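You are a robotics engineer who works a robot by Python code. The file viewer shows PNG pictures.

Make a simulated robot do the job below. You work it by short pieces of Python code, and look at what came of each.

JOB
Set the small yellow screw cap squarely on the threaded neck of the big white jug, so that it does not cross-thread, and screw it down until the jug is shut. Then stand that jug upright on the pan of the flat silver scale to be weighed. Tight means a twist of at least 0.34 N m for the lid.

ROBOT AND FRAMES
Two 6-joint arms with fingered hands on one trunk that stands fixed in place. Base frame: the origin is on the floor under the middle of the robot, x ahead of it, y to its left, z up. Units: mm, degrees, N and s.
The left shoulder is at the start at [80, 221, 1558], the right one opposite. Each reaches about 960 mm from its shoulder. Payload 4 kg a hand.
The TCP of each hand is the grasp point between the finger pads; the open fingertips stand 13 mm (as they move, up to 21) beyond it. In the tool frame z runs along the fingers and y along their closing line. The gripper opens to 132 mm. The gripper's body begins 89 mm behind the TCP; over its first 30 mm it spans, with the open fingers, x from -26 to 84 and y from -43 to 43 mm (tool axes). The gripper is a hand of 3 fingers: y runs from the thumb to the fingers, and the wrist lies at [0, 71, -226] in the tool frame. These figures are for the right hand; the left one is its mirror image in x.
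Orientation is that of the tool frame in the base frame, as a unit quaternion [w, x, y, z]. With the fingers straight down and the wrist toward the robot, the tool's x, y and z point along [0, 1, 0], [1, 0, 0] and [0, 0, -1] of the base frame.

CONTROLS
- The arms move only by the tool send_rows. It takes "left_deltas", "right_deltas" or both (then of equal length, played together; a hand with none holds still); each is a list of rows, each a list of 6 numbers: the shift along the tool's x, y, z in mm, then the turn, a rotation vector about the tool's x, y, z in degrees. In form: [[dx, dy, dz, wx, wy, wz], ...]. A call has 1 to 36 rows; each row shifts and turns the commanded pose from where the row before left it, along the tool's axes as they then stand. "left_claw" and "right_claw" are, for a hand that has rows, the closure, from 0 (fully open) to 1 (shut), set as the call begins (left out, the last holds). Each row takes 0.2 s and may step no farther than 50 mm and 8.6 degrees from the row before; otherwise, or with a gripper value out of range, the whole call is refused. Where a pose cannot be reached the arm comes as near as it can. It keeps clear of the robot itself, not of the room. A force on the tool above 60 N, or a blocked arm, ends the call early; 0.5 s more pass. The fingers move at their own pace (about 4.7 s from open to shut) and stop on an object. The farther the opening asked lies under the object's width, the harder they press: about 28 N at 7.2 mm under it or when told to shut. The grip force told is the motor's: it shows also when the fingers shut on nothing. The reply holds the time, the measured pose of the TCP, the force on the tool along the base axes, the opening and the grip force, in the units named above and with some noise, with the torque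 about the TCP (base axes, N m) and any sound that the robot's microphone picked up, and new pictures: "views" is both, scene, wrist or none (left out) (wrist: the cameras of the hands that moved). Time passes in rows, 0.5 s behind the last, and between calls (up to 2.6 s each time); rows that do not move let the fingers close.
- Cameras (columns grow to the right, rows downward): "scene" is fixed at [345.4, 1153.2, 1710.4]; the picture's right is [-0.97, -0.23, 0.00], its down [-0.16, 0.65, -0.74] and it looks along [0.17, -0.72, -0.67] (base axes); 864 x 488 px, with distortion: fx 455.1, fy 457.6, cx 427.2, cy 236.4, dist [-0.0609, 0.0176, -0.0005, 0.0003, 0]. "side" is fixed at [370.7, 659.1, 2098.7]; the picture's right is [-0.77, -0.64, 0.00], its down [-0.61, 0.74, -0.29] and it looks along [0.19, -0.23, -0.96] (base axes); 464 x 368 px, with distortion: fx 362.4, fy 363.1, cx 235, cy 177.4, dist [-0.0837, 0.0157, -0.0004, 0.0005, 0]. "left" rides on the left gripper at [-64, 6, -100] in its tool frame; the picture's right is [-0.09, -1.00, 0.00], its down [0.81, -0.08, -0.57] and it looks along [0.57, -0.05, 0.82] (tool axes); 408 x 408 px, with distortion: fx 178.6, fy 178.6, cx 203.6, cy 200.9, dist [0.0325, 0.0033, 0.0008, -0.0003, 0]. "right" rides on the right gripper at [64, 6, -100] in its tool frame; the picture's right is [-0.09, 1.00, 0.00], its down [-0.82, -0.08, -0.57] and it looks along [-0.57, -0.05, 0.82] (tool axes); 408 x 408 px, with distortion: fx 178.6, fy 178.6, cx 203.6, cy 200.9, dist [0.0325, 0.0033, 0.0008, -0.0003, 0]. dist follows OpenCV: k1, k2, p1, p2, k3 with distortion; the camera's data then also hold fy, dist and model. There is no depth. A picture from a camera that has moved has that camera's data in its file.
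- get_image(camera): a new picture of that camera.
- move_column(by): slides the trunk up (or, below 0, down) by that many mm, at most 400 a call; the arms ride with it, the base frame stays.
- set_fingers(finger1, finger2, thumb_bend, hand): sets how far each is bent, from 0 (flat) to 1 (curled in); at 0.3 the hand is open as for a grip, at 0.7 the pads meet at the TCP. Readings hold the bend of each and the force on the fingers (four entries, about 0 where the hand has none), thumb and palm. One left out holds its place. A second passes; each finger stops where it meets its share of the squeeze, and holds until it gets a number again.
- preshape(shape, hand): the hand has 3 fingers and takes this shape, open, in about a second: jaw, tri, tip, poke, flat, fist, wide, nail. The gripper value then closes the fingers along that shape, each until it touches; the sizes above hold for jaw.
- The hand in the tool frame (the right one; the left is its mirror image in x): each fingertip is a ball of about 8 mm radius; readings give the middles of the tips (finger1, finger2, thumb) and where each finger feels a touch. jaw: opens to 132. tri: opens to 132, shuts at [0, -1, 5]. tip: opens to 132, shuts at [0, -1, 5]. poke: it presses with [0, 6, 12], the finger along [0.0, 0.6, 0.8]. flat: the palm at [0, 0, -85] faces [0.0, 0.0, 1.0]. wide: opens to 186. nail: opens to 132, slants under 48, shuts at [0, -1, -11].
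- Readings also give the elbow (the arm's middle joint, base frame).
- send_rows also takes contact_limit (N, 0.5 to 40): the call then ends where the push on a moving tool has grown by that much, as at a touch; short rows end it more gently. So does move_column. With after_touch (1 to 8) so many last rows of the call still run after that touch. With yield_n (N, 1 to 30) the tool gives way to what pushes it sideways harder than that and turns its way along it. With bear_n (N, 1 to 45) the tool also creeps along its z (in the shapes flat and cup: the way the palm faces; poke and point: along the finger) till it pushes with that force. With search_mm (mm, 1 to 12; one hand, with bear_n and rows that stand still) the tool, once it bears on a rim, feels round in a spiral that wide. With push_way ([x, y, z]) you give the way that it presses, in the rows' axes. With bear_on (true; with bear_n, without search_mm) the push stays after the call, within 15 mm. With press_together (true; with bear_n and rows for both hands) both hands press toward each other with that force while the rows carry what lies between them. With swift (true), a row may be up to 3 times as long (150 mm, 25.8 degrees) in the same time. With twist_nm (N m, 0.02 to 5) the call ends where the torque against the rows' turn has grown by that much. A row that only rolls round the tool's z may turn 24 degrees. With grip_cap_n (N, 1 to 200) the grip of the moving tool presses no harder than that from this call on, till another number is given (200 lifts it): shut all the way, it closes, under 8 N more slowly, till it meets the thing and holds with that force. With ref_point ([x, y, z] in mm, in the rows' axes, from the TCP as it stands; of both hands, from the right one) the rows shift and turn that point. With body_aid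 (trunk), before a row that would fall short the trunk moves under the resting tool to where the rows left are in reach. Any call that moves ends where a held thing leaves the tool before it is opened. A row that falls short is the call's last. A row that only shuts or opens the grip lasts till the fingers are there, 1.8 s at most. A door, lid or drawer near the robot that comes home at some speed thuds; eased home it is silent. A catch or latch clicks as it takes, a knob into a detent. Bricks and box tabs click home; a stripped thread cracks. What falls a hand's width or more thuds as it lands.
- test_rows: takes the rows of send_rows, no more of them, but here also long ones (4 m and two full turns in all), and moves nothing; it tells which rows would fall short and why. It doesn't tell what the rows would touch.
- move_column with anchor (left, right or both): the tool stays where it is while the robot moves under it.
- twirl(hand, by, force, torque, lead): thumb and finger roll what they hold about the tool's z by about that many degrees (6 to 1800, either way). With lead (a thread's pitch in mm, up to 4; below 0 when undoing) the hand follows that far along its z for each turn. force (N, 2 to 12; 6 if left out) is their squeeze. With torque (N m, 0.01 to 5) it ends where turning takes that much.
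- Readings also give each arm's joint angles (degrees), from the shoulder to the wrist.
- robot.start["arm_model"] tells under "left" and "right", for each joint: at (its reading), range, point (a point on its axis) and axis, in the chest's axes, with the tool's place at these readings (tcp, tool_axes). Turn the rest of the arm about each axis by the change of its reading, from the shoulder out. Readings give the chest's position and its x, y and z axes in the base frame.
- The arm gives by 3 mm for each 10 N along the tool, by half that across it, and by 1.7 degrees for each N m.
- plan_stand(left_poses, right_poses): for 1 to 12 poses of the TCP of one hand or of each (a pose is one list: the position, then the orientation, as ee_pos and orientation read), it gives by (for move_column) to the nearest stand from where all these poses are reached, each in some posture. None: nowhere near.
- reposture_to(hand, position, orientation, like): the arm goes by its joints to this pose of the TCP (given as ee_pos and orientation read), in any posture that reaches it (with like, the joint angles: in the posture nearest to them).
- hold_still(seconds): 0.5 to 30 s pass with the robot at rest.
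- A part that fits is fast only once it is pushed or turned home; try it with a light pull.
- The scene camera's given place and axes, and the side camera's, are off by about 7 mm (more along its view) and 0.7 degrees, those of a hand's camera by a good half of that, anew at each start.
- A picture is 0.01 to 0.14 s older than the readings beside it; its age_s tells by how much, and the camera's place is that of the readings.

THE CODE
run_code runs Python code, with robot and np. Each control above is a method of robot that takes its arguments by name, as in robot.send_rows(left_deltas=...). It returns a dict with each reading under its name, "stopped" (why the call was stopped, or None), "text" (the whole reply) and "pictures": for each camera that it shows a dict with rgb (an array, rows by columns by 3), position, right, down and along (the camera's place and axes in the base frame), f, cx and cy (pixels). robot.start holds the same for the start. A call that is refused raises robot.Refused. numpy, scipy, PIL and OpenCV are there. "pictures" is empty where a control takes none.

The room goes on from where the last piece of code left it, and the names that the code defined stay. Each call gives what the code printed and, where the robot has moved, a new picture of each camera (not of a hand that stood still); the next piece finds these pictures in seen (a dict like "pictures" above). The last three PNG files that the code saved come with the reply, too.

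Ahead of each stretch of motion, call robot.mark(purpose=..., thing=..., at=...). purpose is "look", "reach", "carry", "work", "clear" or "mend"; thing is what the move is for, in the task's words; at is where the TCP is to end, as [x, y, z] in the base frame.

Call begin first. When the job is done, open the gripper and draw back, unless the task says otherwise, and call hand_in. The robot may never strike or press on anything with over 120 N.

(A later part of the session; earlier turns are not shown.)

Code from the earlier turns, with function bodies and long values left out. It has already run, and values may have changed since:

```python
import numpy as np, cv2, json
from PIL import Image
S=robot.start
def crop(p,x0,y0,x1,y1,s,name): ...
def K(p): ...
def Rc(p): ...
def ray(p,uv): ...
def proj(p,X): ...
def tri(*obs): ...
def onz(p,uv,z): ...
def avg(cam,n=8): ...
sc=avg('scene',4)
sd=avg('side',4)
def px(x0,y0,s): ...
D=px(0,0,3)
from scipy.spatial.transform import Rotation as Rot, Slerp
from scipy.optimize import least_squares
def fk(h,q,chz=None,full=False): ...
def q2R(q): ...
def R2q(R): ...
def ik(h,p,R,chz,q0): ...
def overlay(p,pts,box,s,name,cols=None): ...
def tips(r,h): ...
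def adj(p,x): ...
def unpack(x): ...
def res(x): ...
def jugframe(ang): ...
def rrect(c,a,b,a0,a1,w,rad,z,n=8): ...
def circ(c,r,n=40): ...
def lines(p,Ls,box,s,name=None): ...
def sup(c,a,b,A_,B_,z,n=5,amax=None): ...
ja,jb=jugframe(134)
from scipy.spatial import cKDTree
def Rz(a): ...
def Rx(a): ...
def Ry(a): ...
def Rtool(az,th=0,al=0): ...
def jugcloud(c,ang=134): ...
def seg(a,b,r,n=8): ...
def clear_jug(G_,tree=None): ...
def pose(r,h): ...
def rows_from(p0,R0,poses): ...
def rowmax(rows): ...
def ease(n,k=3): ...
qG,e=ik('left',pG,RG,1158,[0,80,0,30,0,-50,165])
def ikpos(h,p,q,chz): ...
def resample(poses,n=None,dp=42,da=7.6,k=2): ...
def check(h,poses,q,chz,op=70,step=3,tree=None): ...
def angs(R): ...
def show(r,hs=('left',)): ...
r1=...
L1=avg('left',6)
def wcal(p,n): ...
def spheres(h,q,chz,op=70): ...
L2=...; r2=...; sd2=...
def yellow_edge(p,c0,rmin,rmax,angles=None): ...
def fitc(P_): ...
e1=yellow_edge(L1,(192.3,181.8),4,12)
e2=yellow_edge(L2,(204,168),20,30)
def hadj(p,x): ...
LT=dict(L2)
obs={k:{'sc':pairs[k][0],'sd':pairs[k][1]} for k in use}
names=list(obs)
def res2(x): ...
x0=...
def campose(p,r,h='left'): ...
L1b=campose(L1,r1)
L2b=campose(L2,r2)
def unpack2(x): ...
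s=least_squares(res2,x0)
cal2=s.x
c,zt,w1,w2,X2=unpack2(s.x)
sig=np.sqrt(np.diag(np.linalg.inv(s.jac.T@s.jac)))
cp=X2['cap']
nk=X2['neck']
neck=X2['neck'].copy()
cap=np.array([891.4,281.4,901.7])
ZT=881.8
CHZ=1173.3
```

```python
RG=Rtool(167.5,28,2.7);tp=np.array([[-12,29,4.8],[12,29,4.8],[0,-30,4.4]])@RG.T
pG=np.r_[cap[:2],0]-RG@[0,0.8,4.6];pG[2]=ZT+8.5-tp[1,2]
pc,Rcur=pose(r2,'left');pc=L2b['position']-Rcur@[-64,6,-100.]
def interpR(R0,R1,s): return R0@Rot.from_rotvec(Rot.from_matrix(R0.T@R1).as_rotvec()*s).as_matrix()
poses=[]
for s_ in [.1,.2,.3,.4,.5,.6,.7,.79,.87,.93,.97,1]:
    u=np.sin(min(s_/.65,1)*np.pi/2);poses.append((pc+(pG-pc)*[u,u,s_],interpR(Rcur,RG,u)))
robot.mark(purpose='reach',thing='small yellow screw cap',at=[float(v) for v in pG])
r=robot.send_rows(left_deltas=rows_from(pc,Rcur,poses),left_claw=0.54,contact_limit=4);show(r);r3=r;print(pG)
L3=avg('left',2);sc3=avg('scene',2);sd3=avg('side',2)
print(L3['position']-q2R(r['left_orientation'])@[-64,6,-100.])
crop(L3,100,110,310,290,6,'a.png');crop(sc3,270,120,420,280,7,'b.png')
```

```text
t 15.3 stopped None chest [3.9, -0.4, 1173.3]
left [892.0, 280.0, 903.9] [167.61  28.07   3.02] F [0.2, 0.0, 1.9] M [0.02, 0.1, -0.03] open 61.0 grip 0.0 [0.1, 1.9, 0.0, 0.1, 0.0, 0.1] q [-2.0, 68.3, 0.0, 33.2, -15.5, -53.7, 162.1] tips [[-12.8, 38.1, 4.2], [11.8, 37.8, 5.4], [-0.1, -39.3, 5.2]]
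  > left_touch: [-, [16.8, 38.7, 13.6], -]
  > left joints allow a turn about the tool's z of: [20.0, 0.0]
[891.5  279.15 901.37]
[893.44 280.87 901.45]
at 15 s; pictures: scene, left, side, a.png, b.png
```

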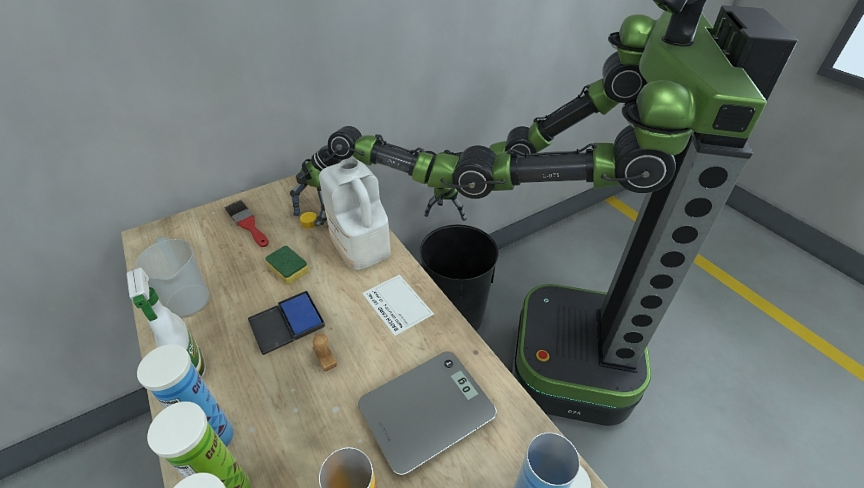

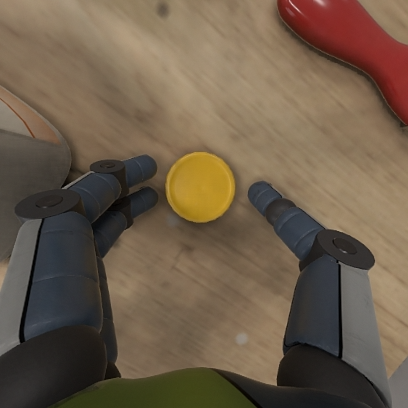

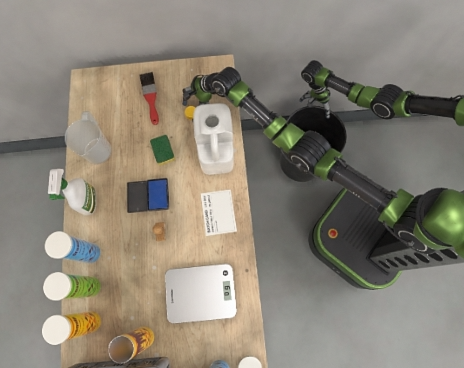

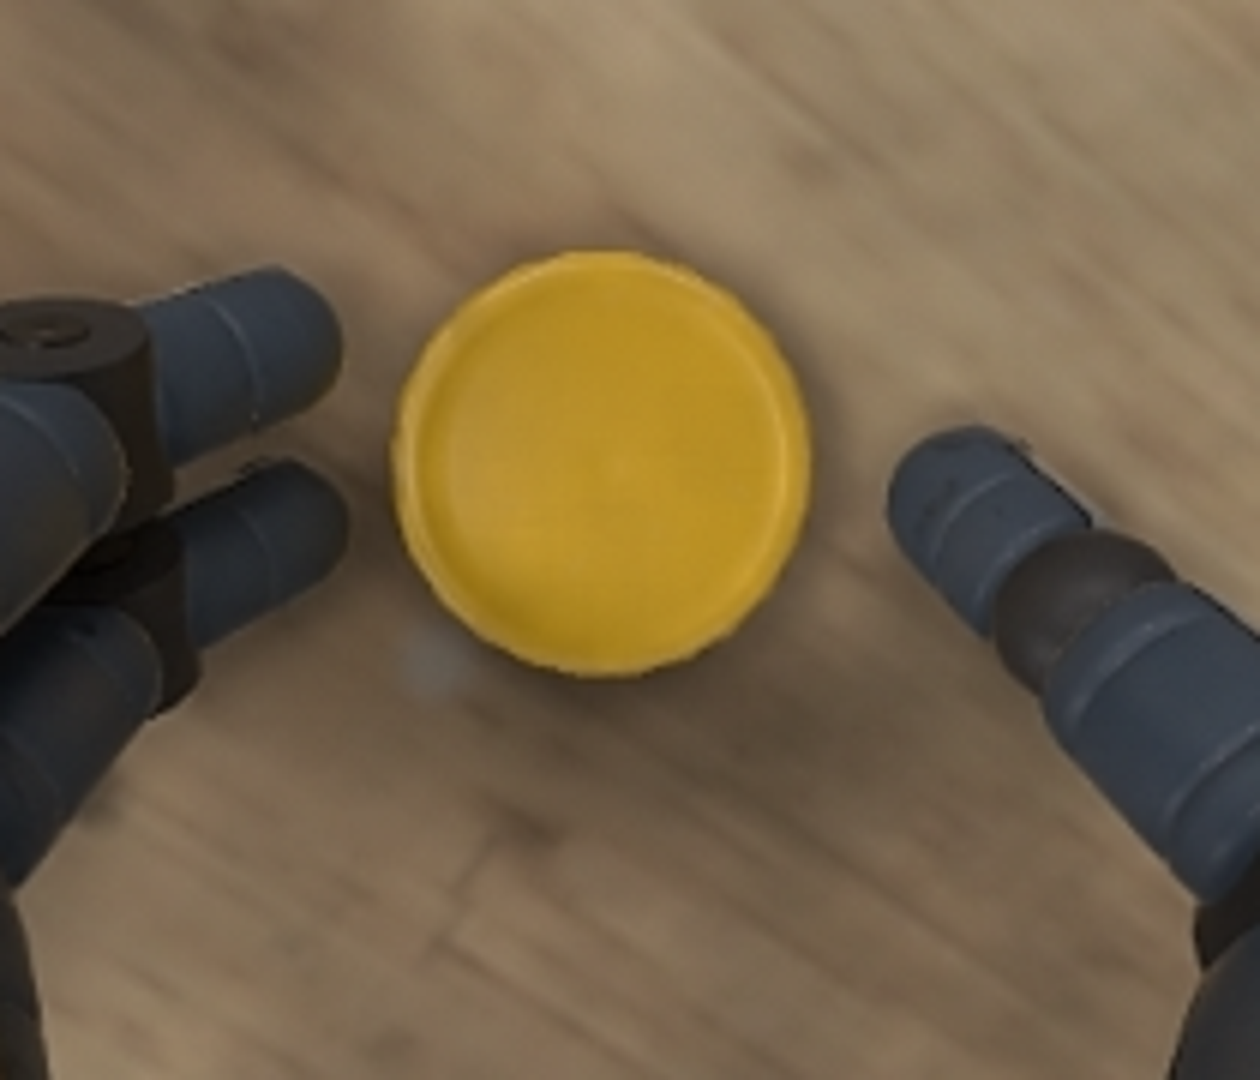

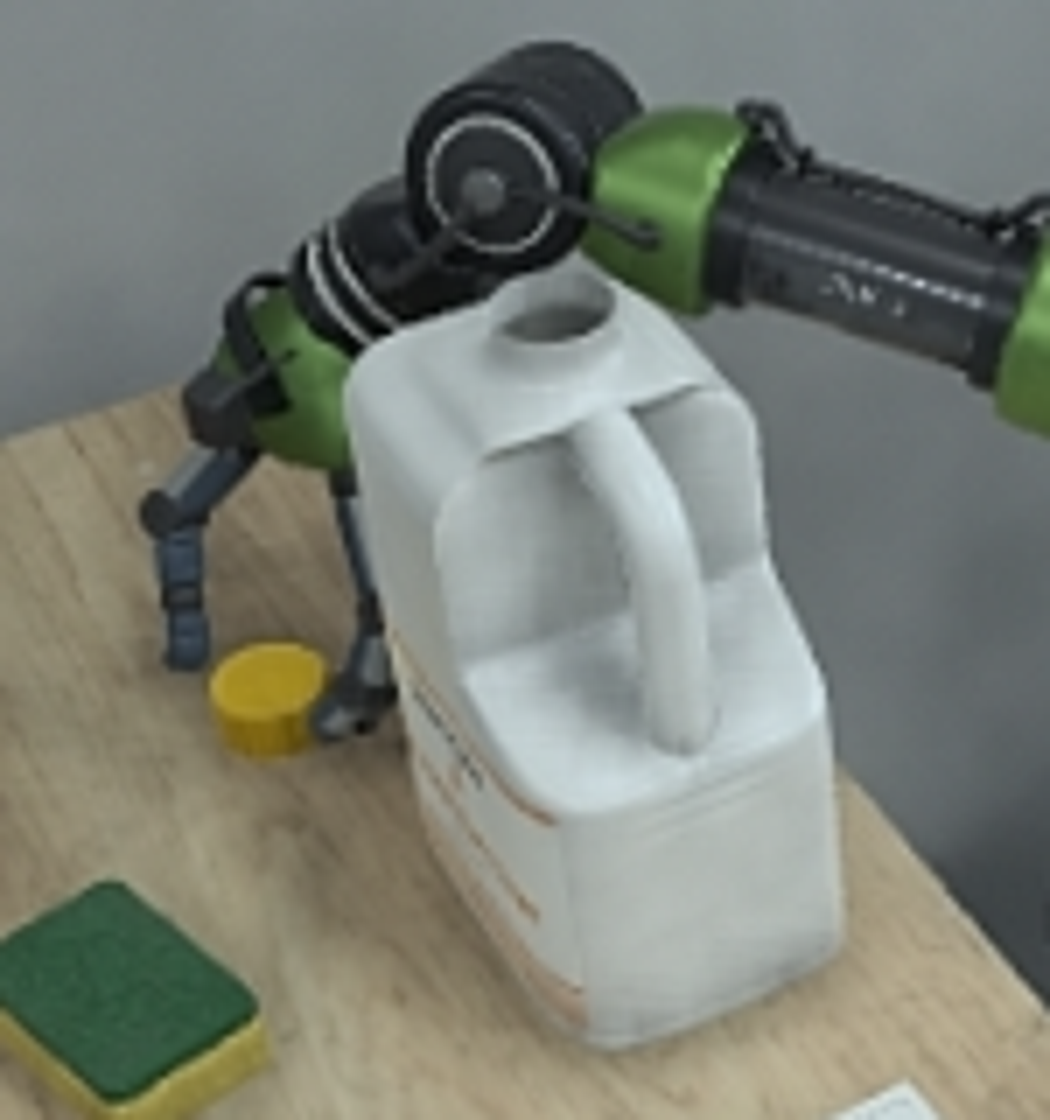

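```python
Z=[0.]*6
r=robot.send_rows(left_deltas=[Z],left_claw=1.0,grip_cap_n=12);show(r);r4=r
L4=avg('left',2);sc4=avg('scene',2)
crop(L4,100,110,310,290,6,'a.png')
Image.fromarray(np.hstack([lines(p,[],(286,196,334,240),16) for p in (sc3,sc4)])).save('b.png')
angs_free=list(range(40,140,4))+list(range(235,330,4))
e3=yellow_edge(L3,(200,187),29,42,angs_free);e4=yellow_edge(L4,(201,187),29,42,angs_free);print(fitc(e3),fitc(e4))
```

```text
t 16.9 stopped None chest [3.8, -0.4, 1173.2]
left [892.4, 279.6, 900.9] [167.57  27.89   2.87] F [0.1, 0.1, 2.3] M [0.03, 0.09, 0.0] open 40.8 grip 12.1 [6.2, 6.7, 0.0, 0.0, 11.3, 0.1] q [-2.1, 68.4, 0.0, 32.9, -15.5, -53.6, 162.2] tips [[-11.5, 29.3, 5.3], [11.5, 29.9, 5.3], [-0.3, -27.5, 3.6]]
  > left_mean force: [-0.68, 0.22, 2.78]
  > left_touch: [[-8.9, 24.4, 3.8], [11.5, 26.5, 7.3], [-0.1, -21.4, 2.6]]
  > right_mean force: [0.03, -0.11, 0.09]
  > left joints allow a turn about the tool's z of: [20.0, 0.0]
[200.26 187.1   35.43] [199.13 187.18  36.09]
at 17 s; pictures: scene, left, side, a.png, b.png
```

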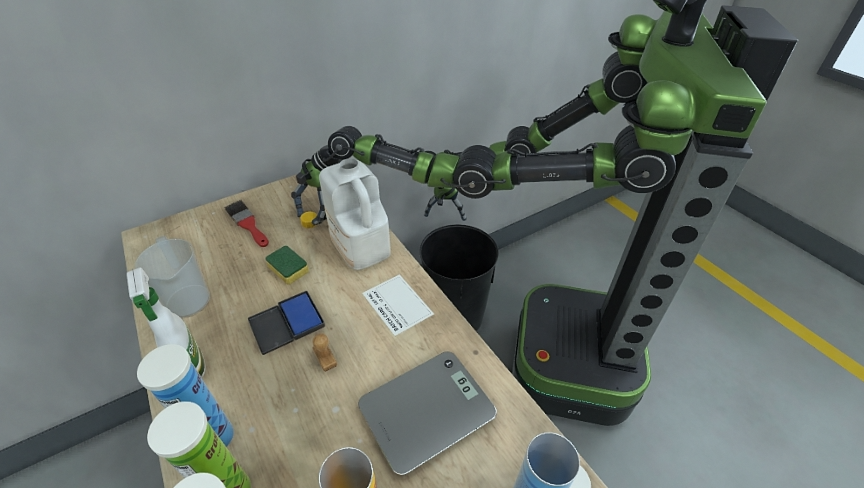

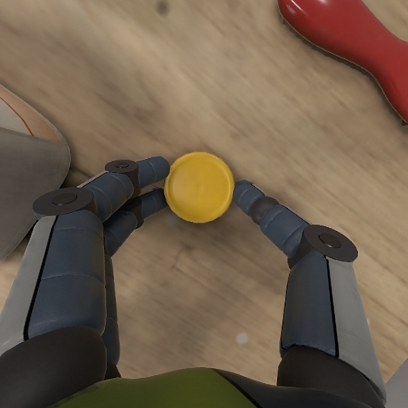

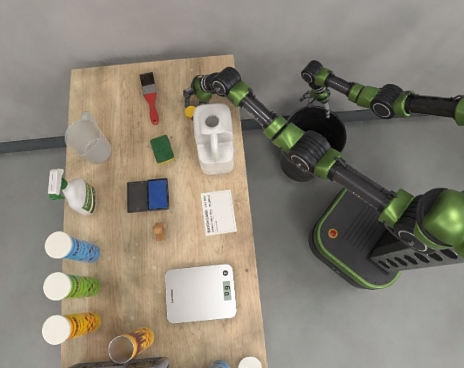

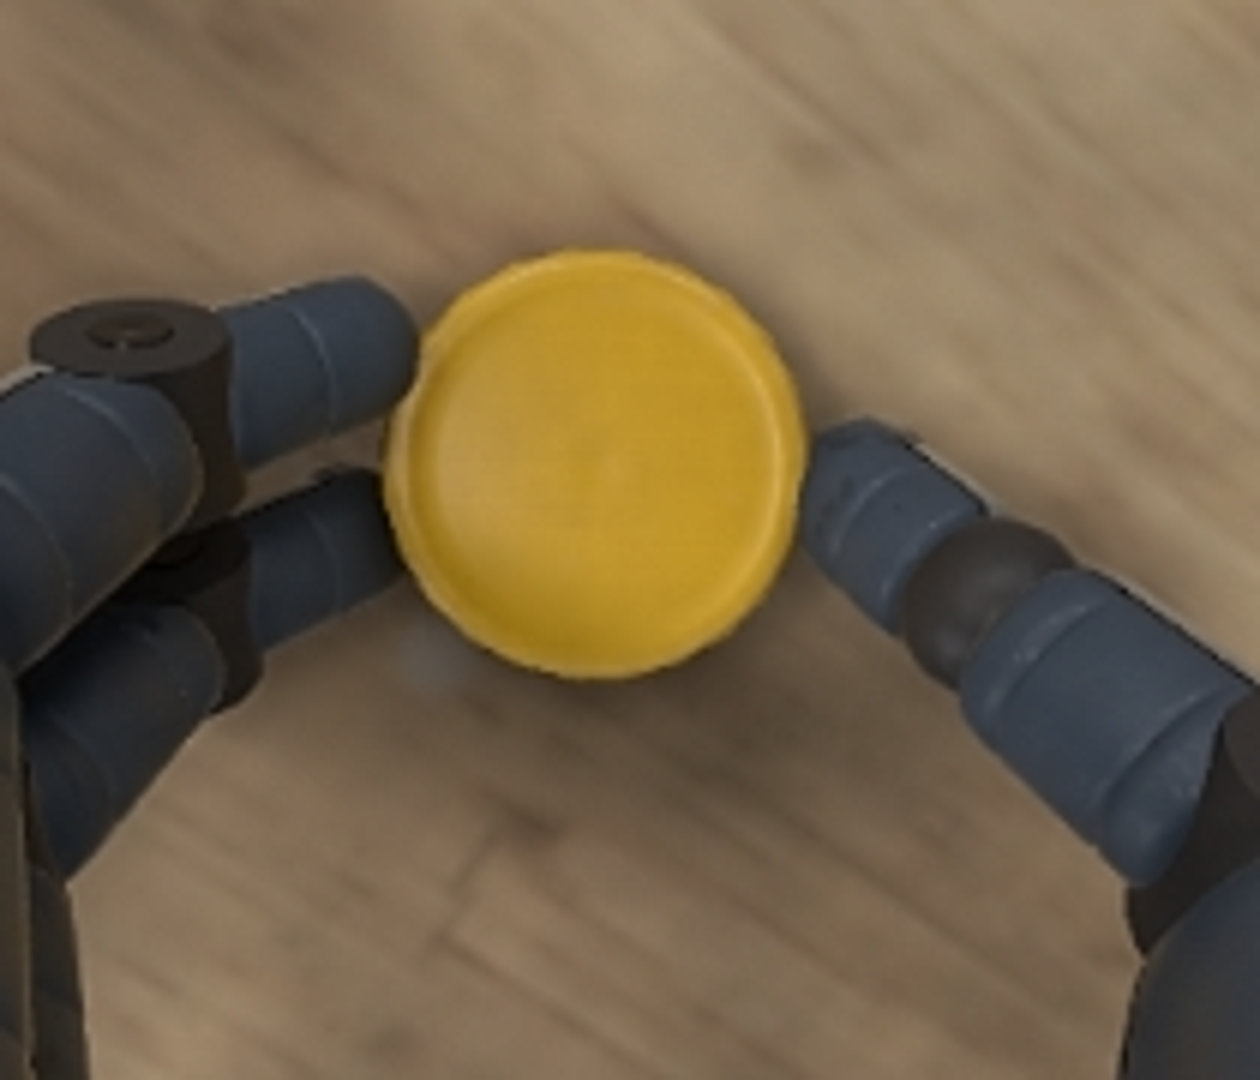

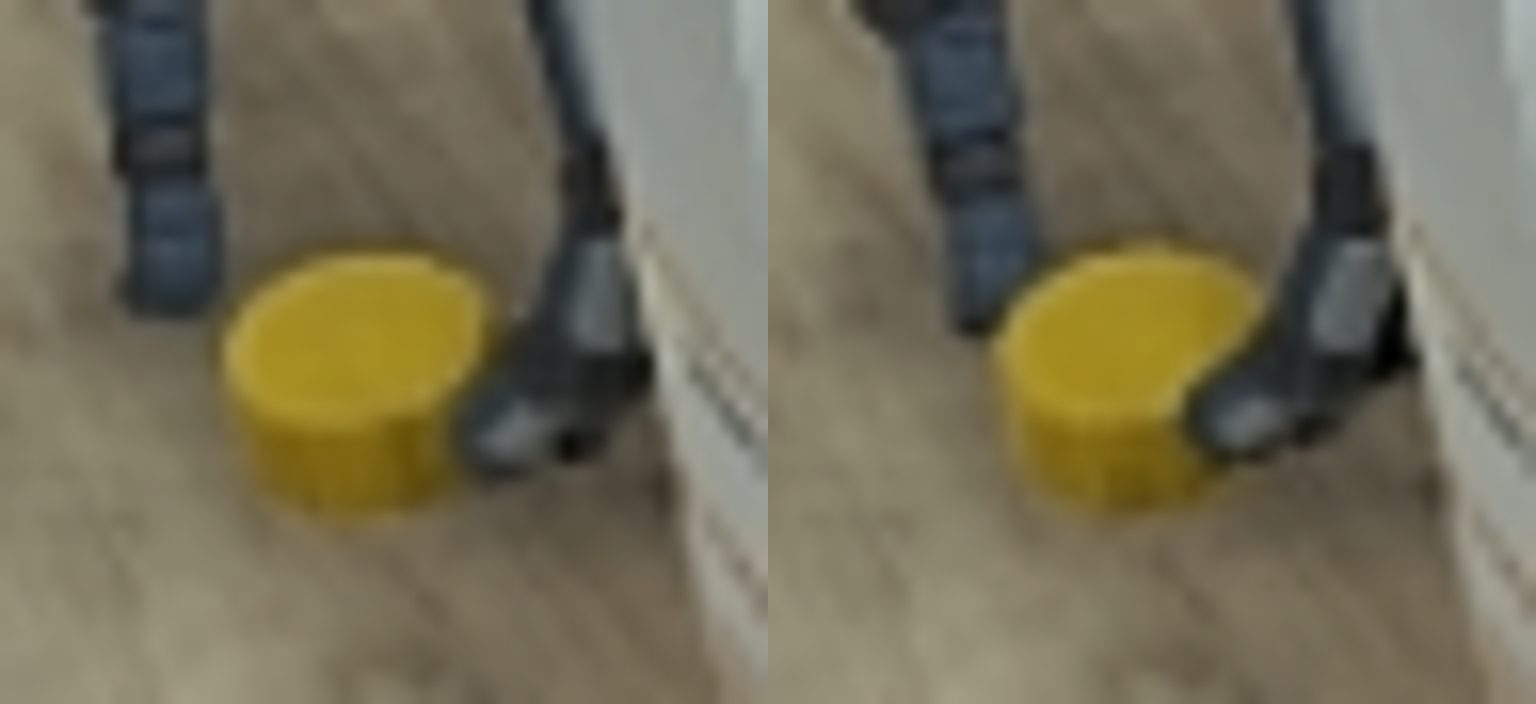

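```python
RH=Rtool(167.55,28,2.85)   # tool orientation in which the cap is level
def Rright(sgn,pit,yaw=0):
    z=jb*np.cos(np.radians(pit))-np.array([0,0,1])*np.sin(np.radians(pit));y=sgn*ja;return Rz(yaw)@np.array([np.cross(y,z),y,z]).T
def mind(G1,G2):
    best=(1e9,)
    for k1,v1 in G1.items():
        c1_=np.array([c_ for c_,r in v1]);r1_=np.array([r for c_,r in v1])
        for k2,v2 in G2.items():
            d=(np.linalg.norm(c1_[:,None]-np.array([c_ for c_,r in v2])[None],axis=2)-r1_[:,None]-np.array([r for c_,r in v2])[None]).min()
            if d<best[0]: best=(round(d),k1,k2)
    return best
def stroke(chz,th=28,a_=2.85):
    q=qG.copy();ok=[]
    for az in range(180,-60,-5):
        R=Rtool(az,th,a_);p=np.r_[neck[:2],1140]-R[:,2]*4.6
        q,e=ik('left',p,R,chz,q)
        if e<.3 and q[3]>22: ok.append((az,q))
        elif ok: break
    return ok
ST={chz:stroke(chz) for chz in [1440,1470,1500,1530]}
for chz,st in ST.items():
    print(chz,st[0][0],st[0][1].round(),st[-1][0],st[-1][1].round())
    GL=[spheres('left',q,chz,60) for az,q in st[::2]]
    for sgn in [-1,1]:
        for pit in [10,20,30]:
            R=Rright(sgn,pit);p=np.r_[neck[:2],1060]-29.5*ja-27*jb-R[:,2]*4.6
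            sols=[ik('right',p,R,chz,qq) for qq in ([-35,50,0,30,60,-50,0],[-35,50,0,30,-60,-50,0],[-35,50,0,30,90,-50,150],[-35,50,0,30,-90,-50,-150])]
            sols=[s_ for s_ in sols if s_[1]<.3]
            if not sols: continue
            q=sols[0][0];GR=spheres('right',q,chz,107)
            print('   ',sgn,pit,q.round(),min(mind(g,GR) for g in GL))
```

```text
1440 180 [  1.  38.   0.  88. -20. -80. 163.] 80 [  22.   43.    0.   79.   56. -113.   75.]
    -1 10 [-31.  42.   0.  39.  87. -53.   1.] (44, 'fing', 'cam')
    -1 20 [-31.  43.   0.  45.  73. -56.  21.] (23, 'fing', 'cam')
    -1 30 [-31.  46.   0.  44.  63. -60.  35.] (2, 'fing', 'cam')
    1 10 [-44.  38.   0.  48. -84. -40.  -8.] (14, 'elbow', 'wrist')
    1 20 [-44.  39.   0.  52. -67. -44. -31.] (-4, 'elbow', 'wrist')
    1 30 [-44.  42.   0.  52. -56. -51. -47.] (-22, 'elbow', 'fore')
1470 180 [  1.  36.   0.  87. -20. -77. 164.] 75 [  22.   42.    0.   74.   55. -114.   67.]
    -1 10 [-31.  47.   0.  25.  94. -53. -10.] (44, 'fing', 'cam')
    -1 20 [-31.  45.   0.  36.  78. -54.  13.] (23, 'fing', 'cam')
    -1 30 [-31.  48.   0.  37.  67. -57.  28.] (2, 'fing', 'cam')
    1 10 [-44.  40.   0.  39. -92. -40.   3.] (28, 'elbow', 'wrist')
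    1 20 [-44.  40.   0.  45. -73. -42. -23.] (8, 'elbow', 'fore')
    1 30 [-44.  43.   0.  46. -60. -48. -41.] (-13, 'elbow', 'fore')
1500 180 [  1.  34.   0.  85. -20. -73. 165.] 70 [  22.   43.    0.   69.   54. -115.   60.]
    -1 20 [-31.  52.   0.  16.  87. -52.  -3.] (23, 'fing', 'cam')
    -1 30 [-31.  52.   0.  23.  73. -54.  18.] (2, 'fing', 'cam')
    1 10 [ -44.   46.    0.   22. -104.  -41.   19.] (37, 'fing', 'fing')
    1 20 [-44.  42.   0.  35. -81. -41. -12.] (16, 'elbow', 'fore')
    1 30 [-44.  45.   0.  38. -66. -45. -32.] (-5, 'elbow', 'fore')
1530 180 [  1.  32.   0.  82. -21. -69. 167.] 70 [  22.   41.    0.   66.   53. -113.   56.]
    1 30 [-44.  49.   0.  23. -76. -41. -19.] (1, 'elbow', 'fore')
at 17 s; pictures: none, as the robot has not moved
```

```python
robot.mark(purpose='carry',thing='small yellow screw cap',at=[float(neck[0]),float(neck[1]),1146.])
r=robot.move_column(by=292);show(r,('left','right'));r5=r
L5=avg('left',2);sc5=avg('scene',2);sd5=avg('side',2)
e5=yellow_edge(L5,(200,187),29,42,angs_free);print(fitc(e4),fitc(e5))
crop(L5,100,110,310,290,5,'a.png')
def SCc(p): return adj(p,cal2[:6])
def SDc(p): return adj(p,cal2[6:12])
LTc=hadj(LT,cal2[12:18])
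def cap_in_tool(e,nrm,rad=23.15):
    u=np.cross(nrm,[0,1,0]);u/=np.linalg.norm(u);v=np.cross(nrm,u);rays=[ray(LTc,uv) for uv in e]
    def f(c_): return [np.linalg.norm(o+d*((c_-o)@nrm)/(d@nrm)-c_)-rad for o,d in rays]
    return least_squares(f,np.zeros(3),loss='soft_l1',f_scale=.2).x
nT=RH.T@[0,0,1.]
print([cap_in_tool(e,nT) for e in (e3,e4,e5)])
cT=cap_in_tool(e5,nT);P5,R5=pose(r5,'left');cw=P5+R5@cT;print(cw)
uv=proj(SCc(sc5),cw)[0].astype(int);im1=lines(SCc(sc5),[circ(cw+[0,0,1],22.5),circ(cw-[0,0,19],23)],(uv[0]-22,uv[1]-20,uv[0]+22,uv[1]+22),18)
uv=proj(SDc(sd5),cw)[0].astype(int);im2=lines(SDc(sd5),[circ(cw+[0,0,1],22.5),circ(cw-[0,0,19],23)],(uv[0]-22,uv[1]-20,uv[0]+22,uv[1]+22),18)
Image.fromarray(np.hstack([im1,im2])).save('b.png')
```

```text
t 20.7 stopped None chest [5.3, -0.6, 1464.7]
left [892.3, 279.3, 1191.9] [167.57  27.89   2.87] F [-0.2, 0.7, 0.1] M [0.03, 0.0, -0.02] open 41.2 grip 12.1 [6.6, 5.9, 0.0, 0.0, 12.2, 0.0] q [-2.0, 68.4, 0.0, 32.8, -15.5, -53.6, 162.3] tips [[-11.5, 29.3, 5.3], [11.5, 29.9, 5.3], [-0.3, -27.5, 3.6]]
right [599.8, -220.3, 848.3] [0.   0.08 0.08] F [-0.7, 0.2, -0.2] M [-0.03, 0.0, 0.0] open 131.7 grip 0.1 [0.0, 0.0, 0.0, 0.1, 0.0, 0.0] q [-0.1, 38.8, 0.0, 37.1, 0.0, -115.9, 0.1] tips [[12.2, 73.7, 4.1], [-11.6, 74.1, 4.8], [0.0, -75.8, 4.0]]
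  > left_touch: [[-8.9, 24.8, 3.4], [8.9, 25.8, 6.0], [-0.6, -21.3, 2.7]]
[199.13 187.18  36.09] [199.74 186.68  35.11]
[array([-2.15,  1.32,  0.26]), array([-3.1 ,  2.08, -1.58]), array([-1.76,  1.63,  1.41])]
[ 891.27  281.84 1191.4 ]
at 21 s; pictures: scene, right, left, side, a.png, b.png
```

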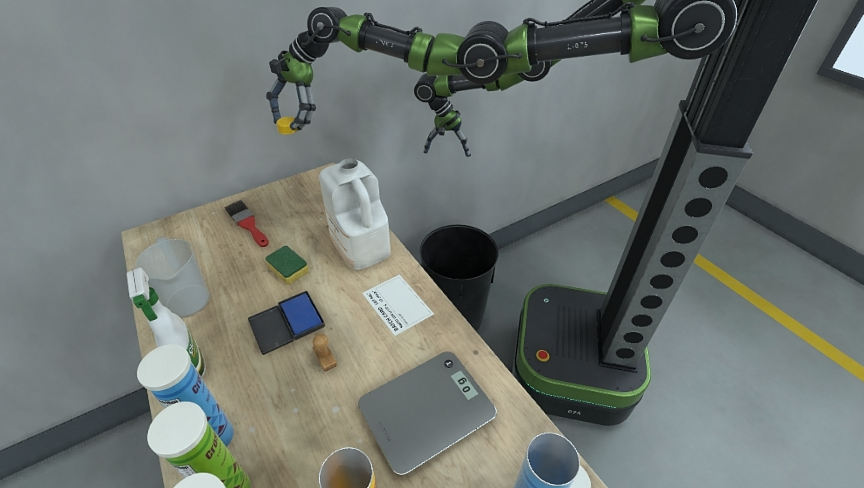

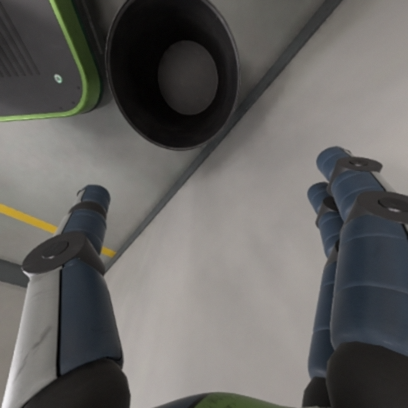

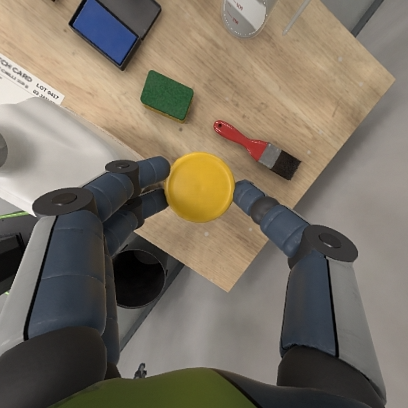

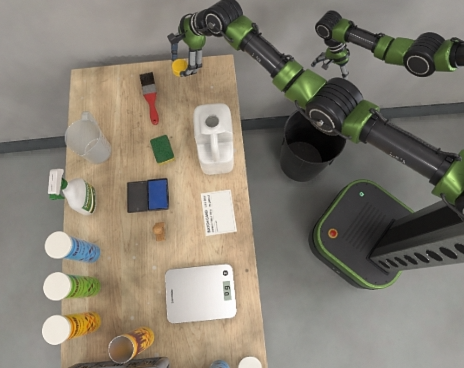

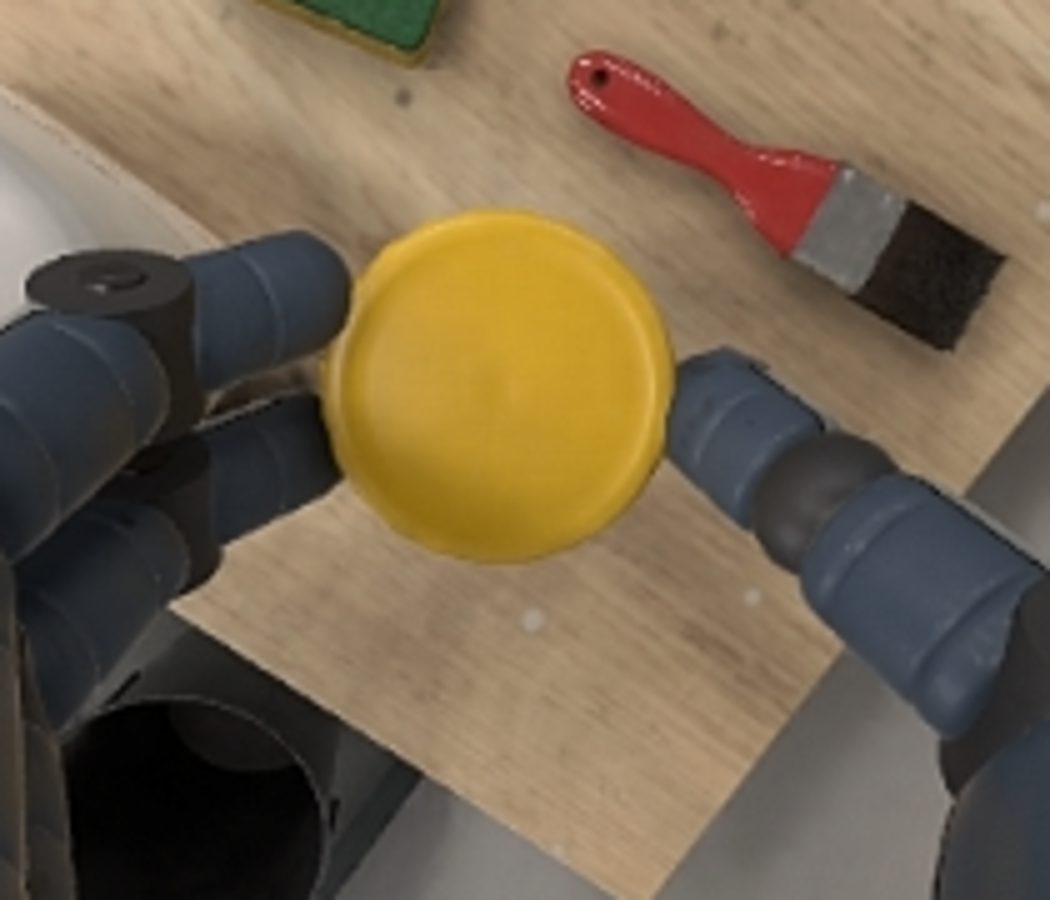

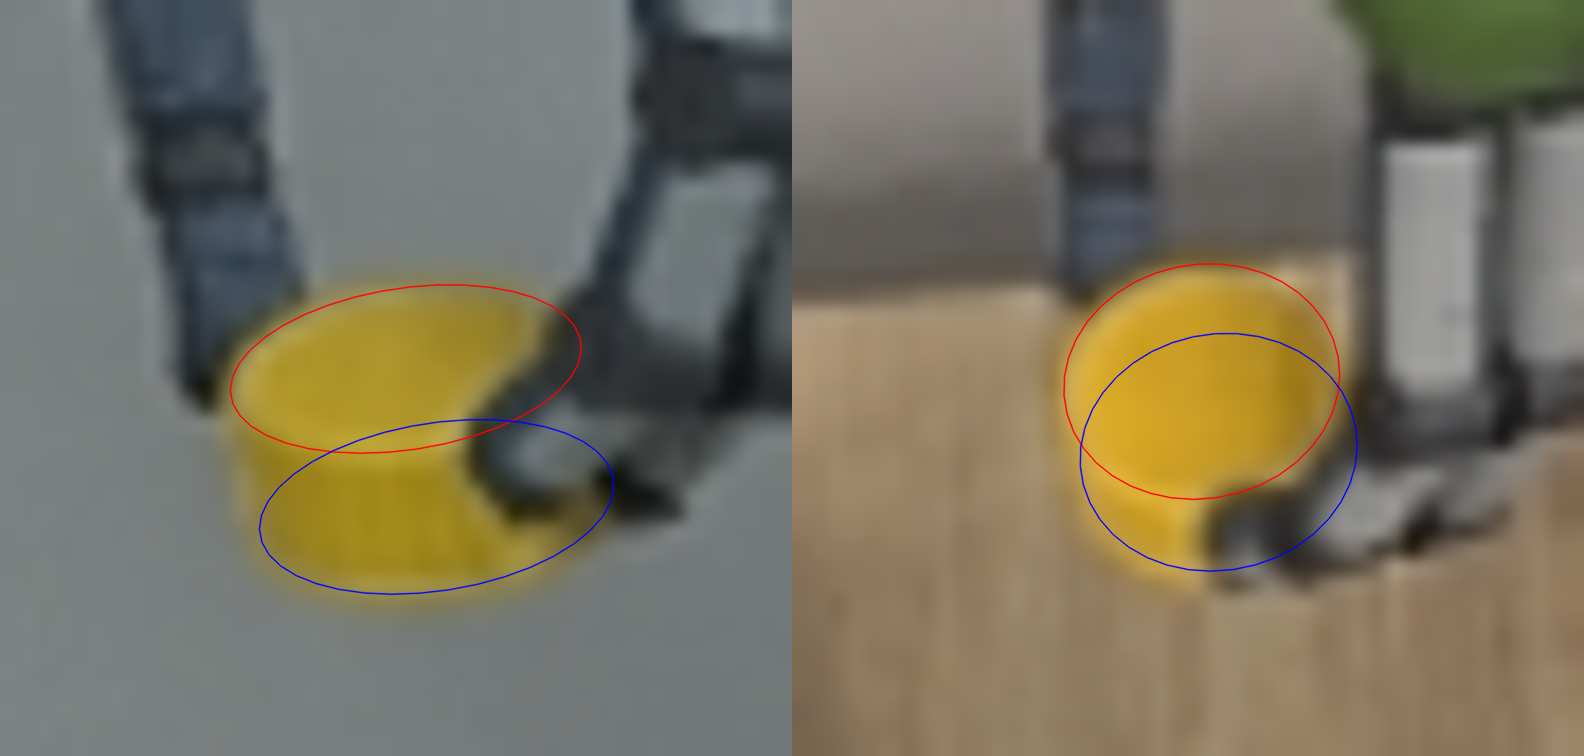

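```python
CHZ=1464.7
RR=Rright(-1,12);pR=np.r_[neck[:2],1060]-29.5*ja-27*jb-RR[:,2]*4.6;pRpre=pR-75*RR[:,2]
qr0=np.array(r5['right_joint angles']);qr1,e=ik('right',pRpre,RR,CHZ,[-31,42,0,39,87,-53,1]);print(qr1,e,ik('right',pR,RR,CHZ,qr1))
pr0,Rr0=pose(r5,'right');dR=[]
ctrl=[pr0,pr0+[-20,120,130],pRpre-150*RR[:,2],pRpre]
def bez(c_,s): return (1-s)**3*c_[0]+3*s*(1-s)**2*c_[1]+3*s*s*(1-s)*c_[2]+s**3*c_[3]
for s_ in np.linspace(0,1,61): dR.append((bez(ctrl,s_),interpR(Rr0,RR,np.sin(s_*np.pi/2))))
pathR=resample(dR);QR=check('right',pathR,qr0,CHZ,132,2)
print('joint-space')
for s_ in np.linspace(0,1,9):
    q=qr0+(qr1-qr0)*s_;T,R=fk('right',q,CHZ);print(T.round(),R[:,2],R[:,1])
```

```text
[-28.78  26.31   0.    66.34  77.26 -56.89  17.04] 5.483805363901686e-13 (array([-30.57,  44.89,   0.  ,  31.37,  88.79, -53.07,  -2.59]), 6.0757388782846816e-12)
0 [ 599. -214.  855.] [   0.   40.    0.   36.    2. -115.    0.] dq 2 e 4.2 jug cam 400 tab 310 wall 57
1 [ 597. -200.  869.] [   1.   39.    0.   38.    7. -115.    1.] dq 5 e 16.4 jug cam 392 tab 297 wall 54
2 [ 594. -179.  889.] [   1.   37.    0.   44.   14. -115.    3.] dq 8 e 32.5 jug cam 380 tab 279 wall 56
3 [ 591. -155.  909.] [   1.   30.    0.   57.   23. -115.    7.] dq 13 e 42.3 jug cam 368 tab 265 wall 77
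4 [ 588. -129.  930.] [   0.   23.    0.   70.   32. -115.   13.] dq 13 e 41.1 jug cam 358 tab 259 wall 104
5 [ 586. -102.  950.] [  -0.   19.    0.   79.   40. -115.   18.] dq 9 e 30.1 jug cam 349 tab 257 wall 124
6 [585. -72. 970.] [  -1.   17.    0.   85.   47. -115.   23.] dq 7 e 11.4 jug fing 332 tab 258 wall 138
8 [ 585.   -4. 1011.] [  -5.   13.    0.   92.   58. -105.   29.] dq 7 e 0.0 jug fing 281 tab 249 wall 181
10 [ 591.   68. 1045.] [-12.  11.   0.  94.  65. -89.  31.] dq 8 e 0.0 jug fing 219 tab 229 wall 237
12 [ 607.  142. 1071.] [-20.  12.   0.  90.  69. -73.  29.] dq 8 e 0.0 jug fing 149 tab 206 wall 290
14 [ 640.  214. 1081.] [-27.  20.   0.  77.  74. -60.  22.] dq 8 e 0.0 jug fing 72 tab 183 wall 327
16 [ 666.  245. 1077.] [-29.  26.   0.  66.  77. -57.  17.] dq 4 e 0.0 jug fing 35 tab 171 wall 334
joint-space
[ 596. -220.  851.] [-0. -0. -1.] [ 1.  0. -0.]
[ 628. -149.  850.] [ 0.16  0.14 -0.98] [ 0.99 -0.03  0.15]
[654. -77. 860.] [ 0.3   0.28 -0.91] [ 0.96 -0.09  0.28]
[673.  -6. 882.] [ 0.41  0.41 -0.81] [ 0.91 -0.19  0.36]
[684.  61. 914.] [ 0.5   0.52 -0.69] [ 0.86 -0.31  0.39]
[688. 120. 952.] [ 0.57  0.6  -0.56] [ 0.82 -0.44  0.37]
[686. 171. 994.] [ 0.63  0.65 -0.42] [ 0.78 -0.56  0.29]
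[ 678.  213. 1036.] [ 0.67  0.68 -0.3 ] [ 0.74 -0.66  0.16]
[ 666.  245. 1077.] [ 0.7   0.68 -0.21] [ 0.69 -0.72  0.  ]
at 21 s; pictures: none, as the robot has not moved
```

```python
dR=[];T0=fk('right',qr0,CHZ)[0]
for s_ in np.linspace(0,1,61):
    q=qr0+(qr1-qr0)*s_;T,R=fk('right',q,CHZ);T=T+(pr0-T0)*(1-s_);p=.4*T+.6*(pr0+(pRpre-pr0)*s_)
    q,_=ikpos('right',p,q,CHZ);dR.append((p,fk('right',q,CHZ)[1]))
E0=Rot.from_matrix(Rr0@dR[0][1].T).as_rotvec()
dR=[(p,Rot.from_rotvec(E0*(1-s_)).as_matrix()@R) for (p,R),s_ in zip(dR,np.linspace(0,1,61))]
pathR=resample(dR);QR=check('right',pathR,qr0,CHZ,132,2);n=len(pathR)
cT=np.array([-2.2,1.6,0.4])   # centre of the cap's upper rim in the tool frame
AZ0=184
def Rl(az): return Rz(az-167.55)@RH
view=np.r_[neck[:2]+52*np.array([np.cos(np.radians(-68)),np.sin(np.radians(-68))]),1186]
cw=P5+R5@cT;ctrl=[cw,cw+(view-cw)/3+[0,-5,0],view+[45,-10,2],view]
pathL=[]
for s_ in ease(n,3):
    R=interpR(R5,Rl(AZ0),s_);pathL.append((bez(ctrl,s_)-R@cT,R))
QL=check('left',pathL,r5['left_joint angles'],CHZ,42,4)
md=[mind(spheres('left',a,CHZ,42),spheres('right',b,CHZ,132)) for a,b in zip(QL,QR)];print(min(md))
rowsL=rows_from(P5,R5,pathL);rowsR=rows_from(pr0,Rr0,pathR);print(rowmax(rowsL),rowmax(rowsR))
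t=robot.test_rows(left_deltas=rowsL,right_deltas=rowsR)['text'];print(t)
if t.startswith('every row') and min(md)[0]>25:
    robot.mark(purpose='reach',thing='big white jug (right hand, to hold it), while the left brings the cap to its neck',at=[float(v) for v in pR])
    r=robot.send_rows(left_deltas=rowsL,right_deltas=rowsR);show(r,('left','right'));r6=r
    L6=avg('left',3);R6=avg('right',3);sc6=avg('scene',2);sd6=avg('side',2)
    crop(L6,80,60,320,280,5,'a.png');crop(R6,0,0,408,408,3,'b.png')
```

```text
0 [ 602. -211.  850.] [  -0.   46.    0.   22.    1. -111.    0.] dq 15 e 0.0 jug cam 394 tab 307 wall 54
1 [ 609. -188.  856.] [  -2.   52.    0.   12.    5. -108.    1.] dq 10 e 7.8 jug cam 376 tab 291 wall 57
2 [ 619. -151.  867.] [  -3.   53.    0.   12.   11. -108.    3.] dq 6 e 11.0 jug cam 346 tab 260 wall 66
4 [ 622. -140.  870.] [  -4.   35.    0.   49.   13. -114.    4.] dq 18 e 0.0 jug cam 343 tab 246 wall 92
6 [ 624. -130.  874.] [  -4.   23.    0.   68.   14. -108.    4.] dq 8 e 0.0 jug cam 346 tab 241 wall 131
8 [640. -59. 900.] [ -7.  20.   0.  73.  25. -99.   6.] dq 6 e 0.0 jug cam 299 tab 195 wall 164
10 [652.  13. 933.] [-11.  20.   0.  75.  36. -91.   9.] dq 5 e 0.0 jug fing 238 tab 165 wall 195
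12 [660.  82. 970.] [-16.  20.   0.  74.  47. -81.  12.] dq 6 e 0.0 jug fing 167 tab 141 wall 228
14 [ 665.  150. 1012.] [-21.  22.   0.  72.  59. -72.  14.] dq 6 e 0.0 jug fing 107 tab 123 wall 265
16 [ 666.  215. 1055.] [-26.  25.   0.  68.  71. -62.  16.] dq 6 e 0.0 jug fing 54 tab 156 wall 310
18 [ 666.  245. 1077.] [-29.  26.   0.  66.  77. -57.  17.] dq 2 e 0.0 jug fing 35 tab 171 wall 334
0 [ 890.  279. 1192.] [ -2.  70.   0.  29. -16. -52. 163.] dq 4 e 0.0 jug fing 96 tab 288 wall 237
4 [ 859.  279. 1190.] [ -3.  61.   0.  47. -18. -62. 164.] dq 4 e 0.0 jug fing 80 tab 287 wall 259
8 [ 820.  279. 1189.] [ -3.  54.   0.  61. -20. -70. 167.] dq 3 e 0.0 jug fing 63 tab 285 wall 285
12 [ 782.  282. 1187.] [ -4.  48.   0.  72. -23. -76. 169.] dq 2 e 0.0 jug fing 50 tab 283 wall 311
16 [ 748.  288. 1186.] [ -4.  44.   0.  80. -26. -81. 170.] dq 1 e 0.0 jug fing 42 tab 282 wall 335
18 [ 742.  289. 1185.] [ -4.  44.   0.  81. -26. -81. 170.] dq 0 e 0.0 jug fing 42 tab 282 wall 340
(84, 'elbow', 'cam')
(np.float64(9.7), np.float64(1.0)) (np.float64(39.7), np.float64(7.2))
right hand would fall short: row 2, 3, 4, 5, 6 (row 2: the arm is stretched; short by 11.0 mm and 2.0 degrees; another posture of the arm reaches the last pose; with body_aid the robot looks for a place from which the rows are in reach)
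left fingertips at the last pose, as now bent (base frame): [[711.0, 300.0, 1186.0], [713.0, 278.0, 1174.0], [769.0, 291.0, 1184.0]]
right fingertips at the last pose, as now bent (base frame): [[721.0, 196.0, 1090.0], [717.0, 193.0, 1067.0], [615.0, 301.0, 1079.0]]
at 21 s; pictures: scene, side
```

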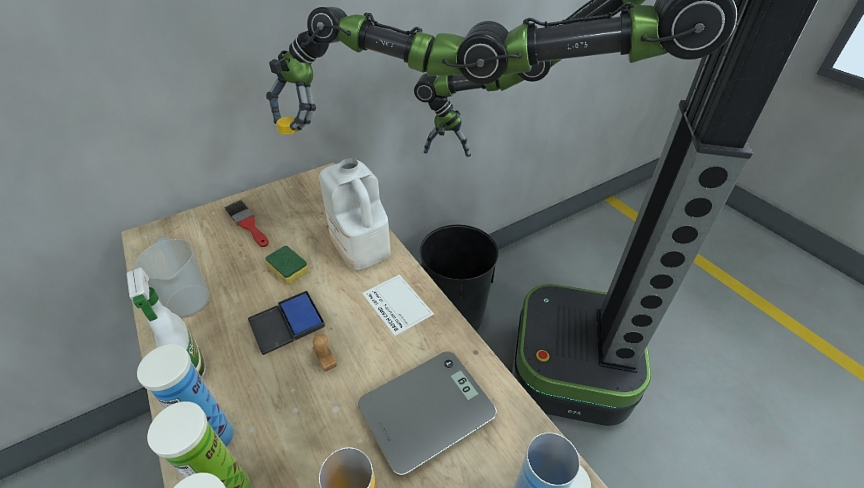

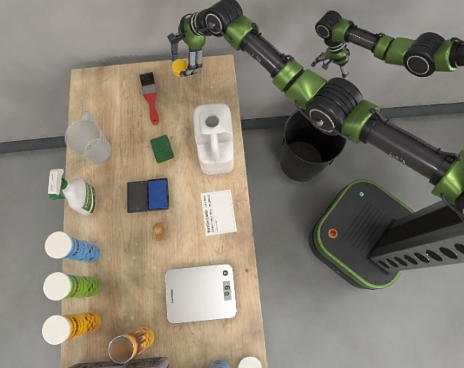

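```python
dR=[]
for s_ in np.linspace(0,1,61):
    q=qr0+(qr1-qr0)*s_;q[1]-=8*np.sin(np.pi*s_);q[3]+=16*np.sin(np.pi*s_);T,R=fk('right',q,CHZ);dR.append((T+(pr0-T0)*(1-s_),R))
E0=Rot.from_matrix(Rr0@dR[0][1].T).as_rotvec()
dR=[(p,Rot.from_rotvec(E0*(1-s_)).as_matrix()@R) for (p,R),s_ in zip(dR,np.linspace(0,1,61))]
pathR=resample(dR);QR=check('right',pathR,qr0,CHZ,132,2);n=len(pathR)
pathL=[]
for s_ in ease(n,3):
    R=interpR(R5,Rl(181),s_);pathL.append((bez(ctrl,s_)-R@cT,R))
QL=check('left',pathL,r5['left_joint angles'],CHZ,42,8)
md=[mind(spheres('left',a,CHZ,42),spheres('right',b,CHZ,132)) for a,b in zip(QL,QR)];print(min(md))
rowsL=rows_from(P5,R5,pathL);rowsR=rows_from(pr0,Rr0,pathR);print(rowmax(rowsL),rowmax(rowsR))
t=robot.test_rows(left_deltas=rowsL,right_deltas=rowsR)['text'];print(t)
if t.startswith('every row') and min(md)[0]>25:
    robot.mark(purpose='reach',thing='big white jug',at=[float(v) for v in pR])
    r=robot.send_rows(left_deltas=rowsL,right_deltas=rowsR);show(r,('left','right'));r6=r
    L6=avg('left',3);R6=avg('right',3);sc6=avg('scene',2);sd6=avg('side',2)
    crop(L6,80,60,320,280,5,'a.png');crop(R6,0,0,408,408,3,'b.png')
```

```text
0 [ 606. -209.  847.] [  -1.   40.    0.   35.    2. -113.    0.] dq 3 e 0.0 jug cam 394 tab 303 wall 64
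2 [ 634. -149.  851.] [  -4.   35.    0.   45.   10. -107.    2.] dq 6 e 0.0 jug cam 346 tab 242 wall 94
4 [659. -73. 872.] [  -7.   31.    0.   55.   20. -100.    4.] dq 5 e 0.0 jug cam 292 tab 179 wall 133
6 [672.  -0. 907.] [-11.  27.   0.  62.  30. -93.   6.] dq 5 e 0.0 jug fing 241 tab 140 wall 172
8 [675.  69. 952.] [-15.  25.   0.  68.  41. -85.   9.] dq 5 e 0.0 jug fing 177 tab 134 wall 210
10 [ 672.  136. 1001.] [-19.  24.   0.  70.  52. -76.  11.] dq 6 e 0.0 jug fing 116 tab 116 wall 250
12 [ 669.  196. 1045.] [-24.  25.   0.  69.  65. -66.  14.] dq 6 e 0.0 jug fing 69 tab 140 wall 291
14 [ 666.  238. 1072.] [-28.  26.   0.  67.  75. -58.  17.] dq 4 e 0.0 jug fing 38 tab 170 wall 327
15 [ 666.  245. 1077.] [-29.  26.   0.  66.  77. -57.  17.] dq 2 e 0.0 jug fing 35 tab 171 wall 334
0 [ 889.  279. 1192.] [ -2.  70.   0.  30. -16. -52. 163.] dq 3 e 0.0 jug fing 96 tab 288 wall 237
8 [ 803.  280. 1188.] [ -3.  51.   0.  67. -20. -72. 166.] dq 4 e 0.0 jug fing 58 tab 284 wall 297
15 [ 742.  289. 1185.] [ -4.  43.   0.  83. -24. -81. 168.] dq 1 e 0.0 jug fing 41 tab 282 wall 342
(85, 'fing', 'cam')
(np.float64(12.0), np.float64(1.0)) (np.float64(41.3), np.float64(7.5))
every row is in reach
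left fingertips at the last pose, as now bent (base frame): [[712.0, 301.0, 1186.0], [712.0, 280.0, 1175.0], [769.0, 290.0, 1184.0]]
right fingertips at the last pose, as now bent (base frame): [[721.0, 196.0, 1090.0], [717.0, 193.0, 1067.0], [615.0, 301.0, 1079.0]]
t 25.3 stopped None chest [5.6, 1.2, 1463.6]
left [741.4, 289.4, 1185.6] [-178.76   27.81    2.98] F [-0.2, 0.6, -0.4] M [-0.01, 0.01, -0.01] open 41.2 grip 11.9 [6.4, 5.8, 0.0, 0.0, 12.2, 0.0] q [-3.9, 42.2, 0.0, 84.0, -23.9, -81.8, 167.5] tips [[-11.5, 29.3, 5.3], [11.5, 29.9, 5.3], [-0.3, -27.5, 3.6]]
right [663.0, 244.6, 1080.2] [-46.98 -78.     1.  ] F [-0.1, -0.2, -0.3] M [0.0, 0.02, 0.01] open 131.7 grip 0.0 [0.1, 0.0, 0.1, 0.0, 0.1, 0.0] q [-28.9, 25.2, 0.0, 69.1, 76.4, -57.0, 18.8] tips [[12.2, 73.7, 4.1], [-11.6, 74.1, 4.8], [0.0, -75.8, 4.0]]
  > left_touch: [[-9.5, 23.6, 3.3], [9.0, 24.8, 6.4], [-0.6, -20.6, 3.0]]
  > left joints allow a turn about the tool's z of: [80.0, 0.0]
  > right joints allow a turn about the tool's z of: [80.0, -250.0]
at 25 s; pictures: scene, right, left, side, a.png, b.png
```

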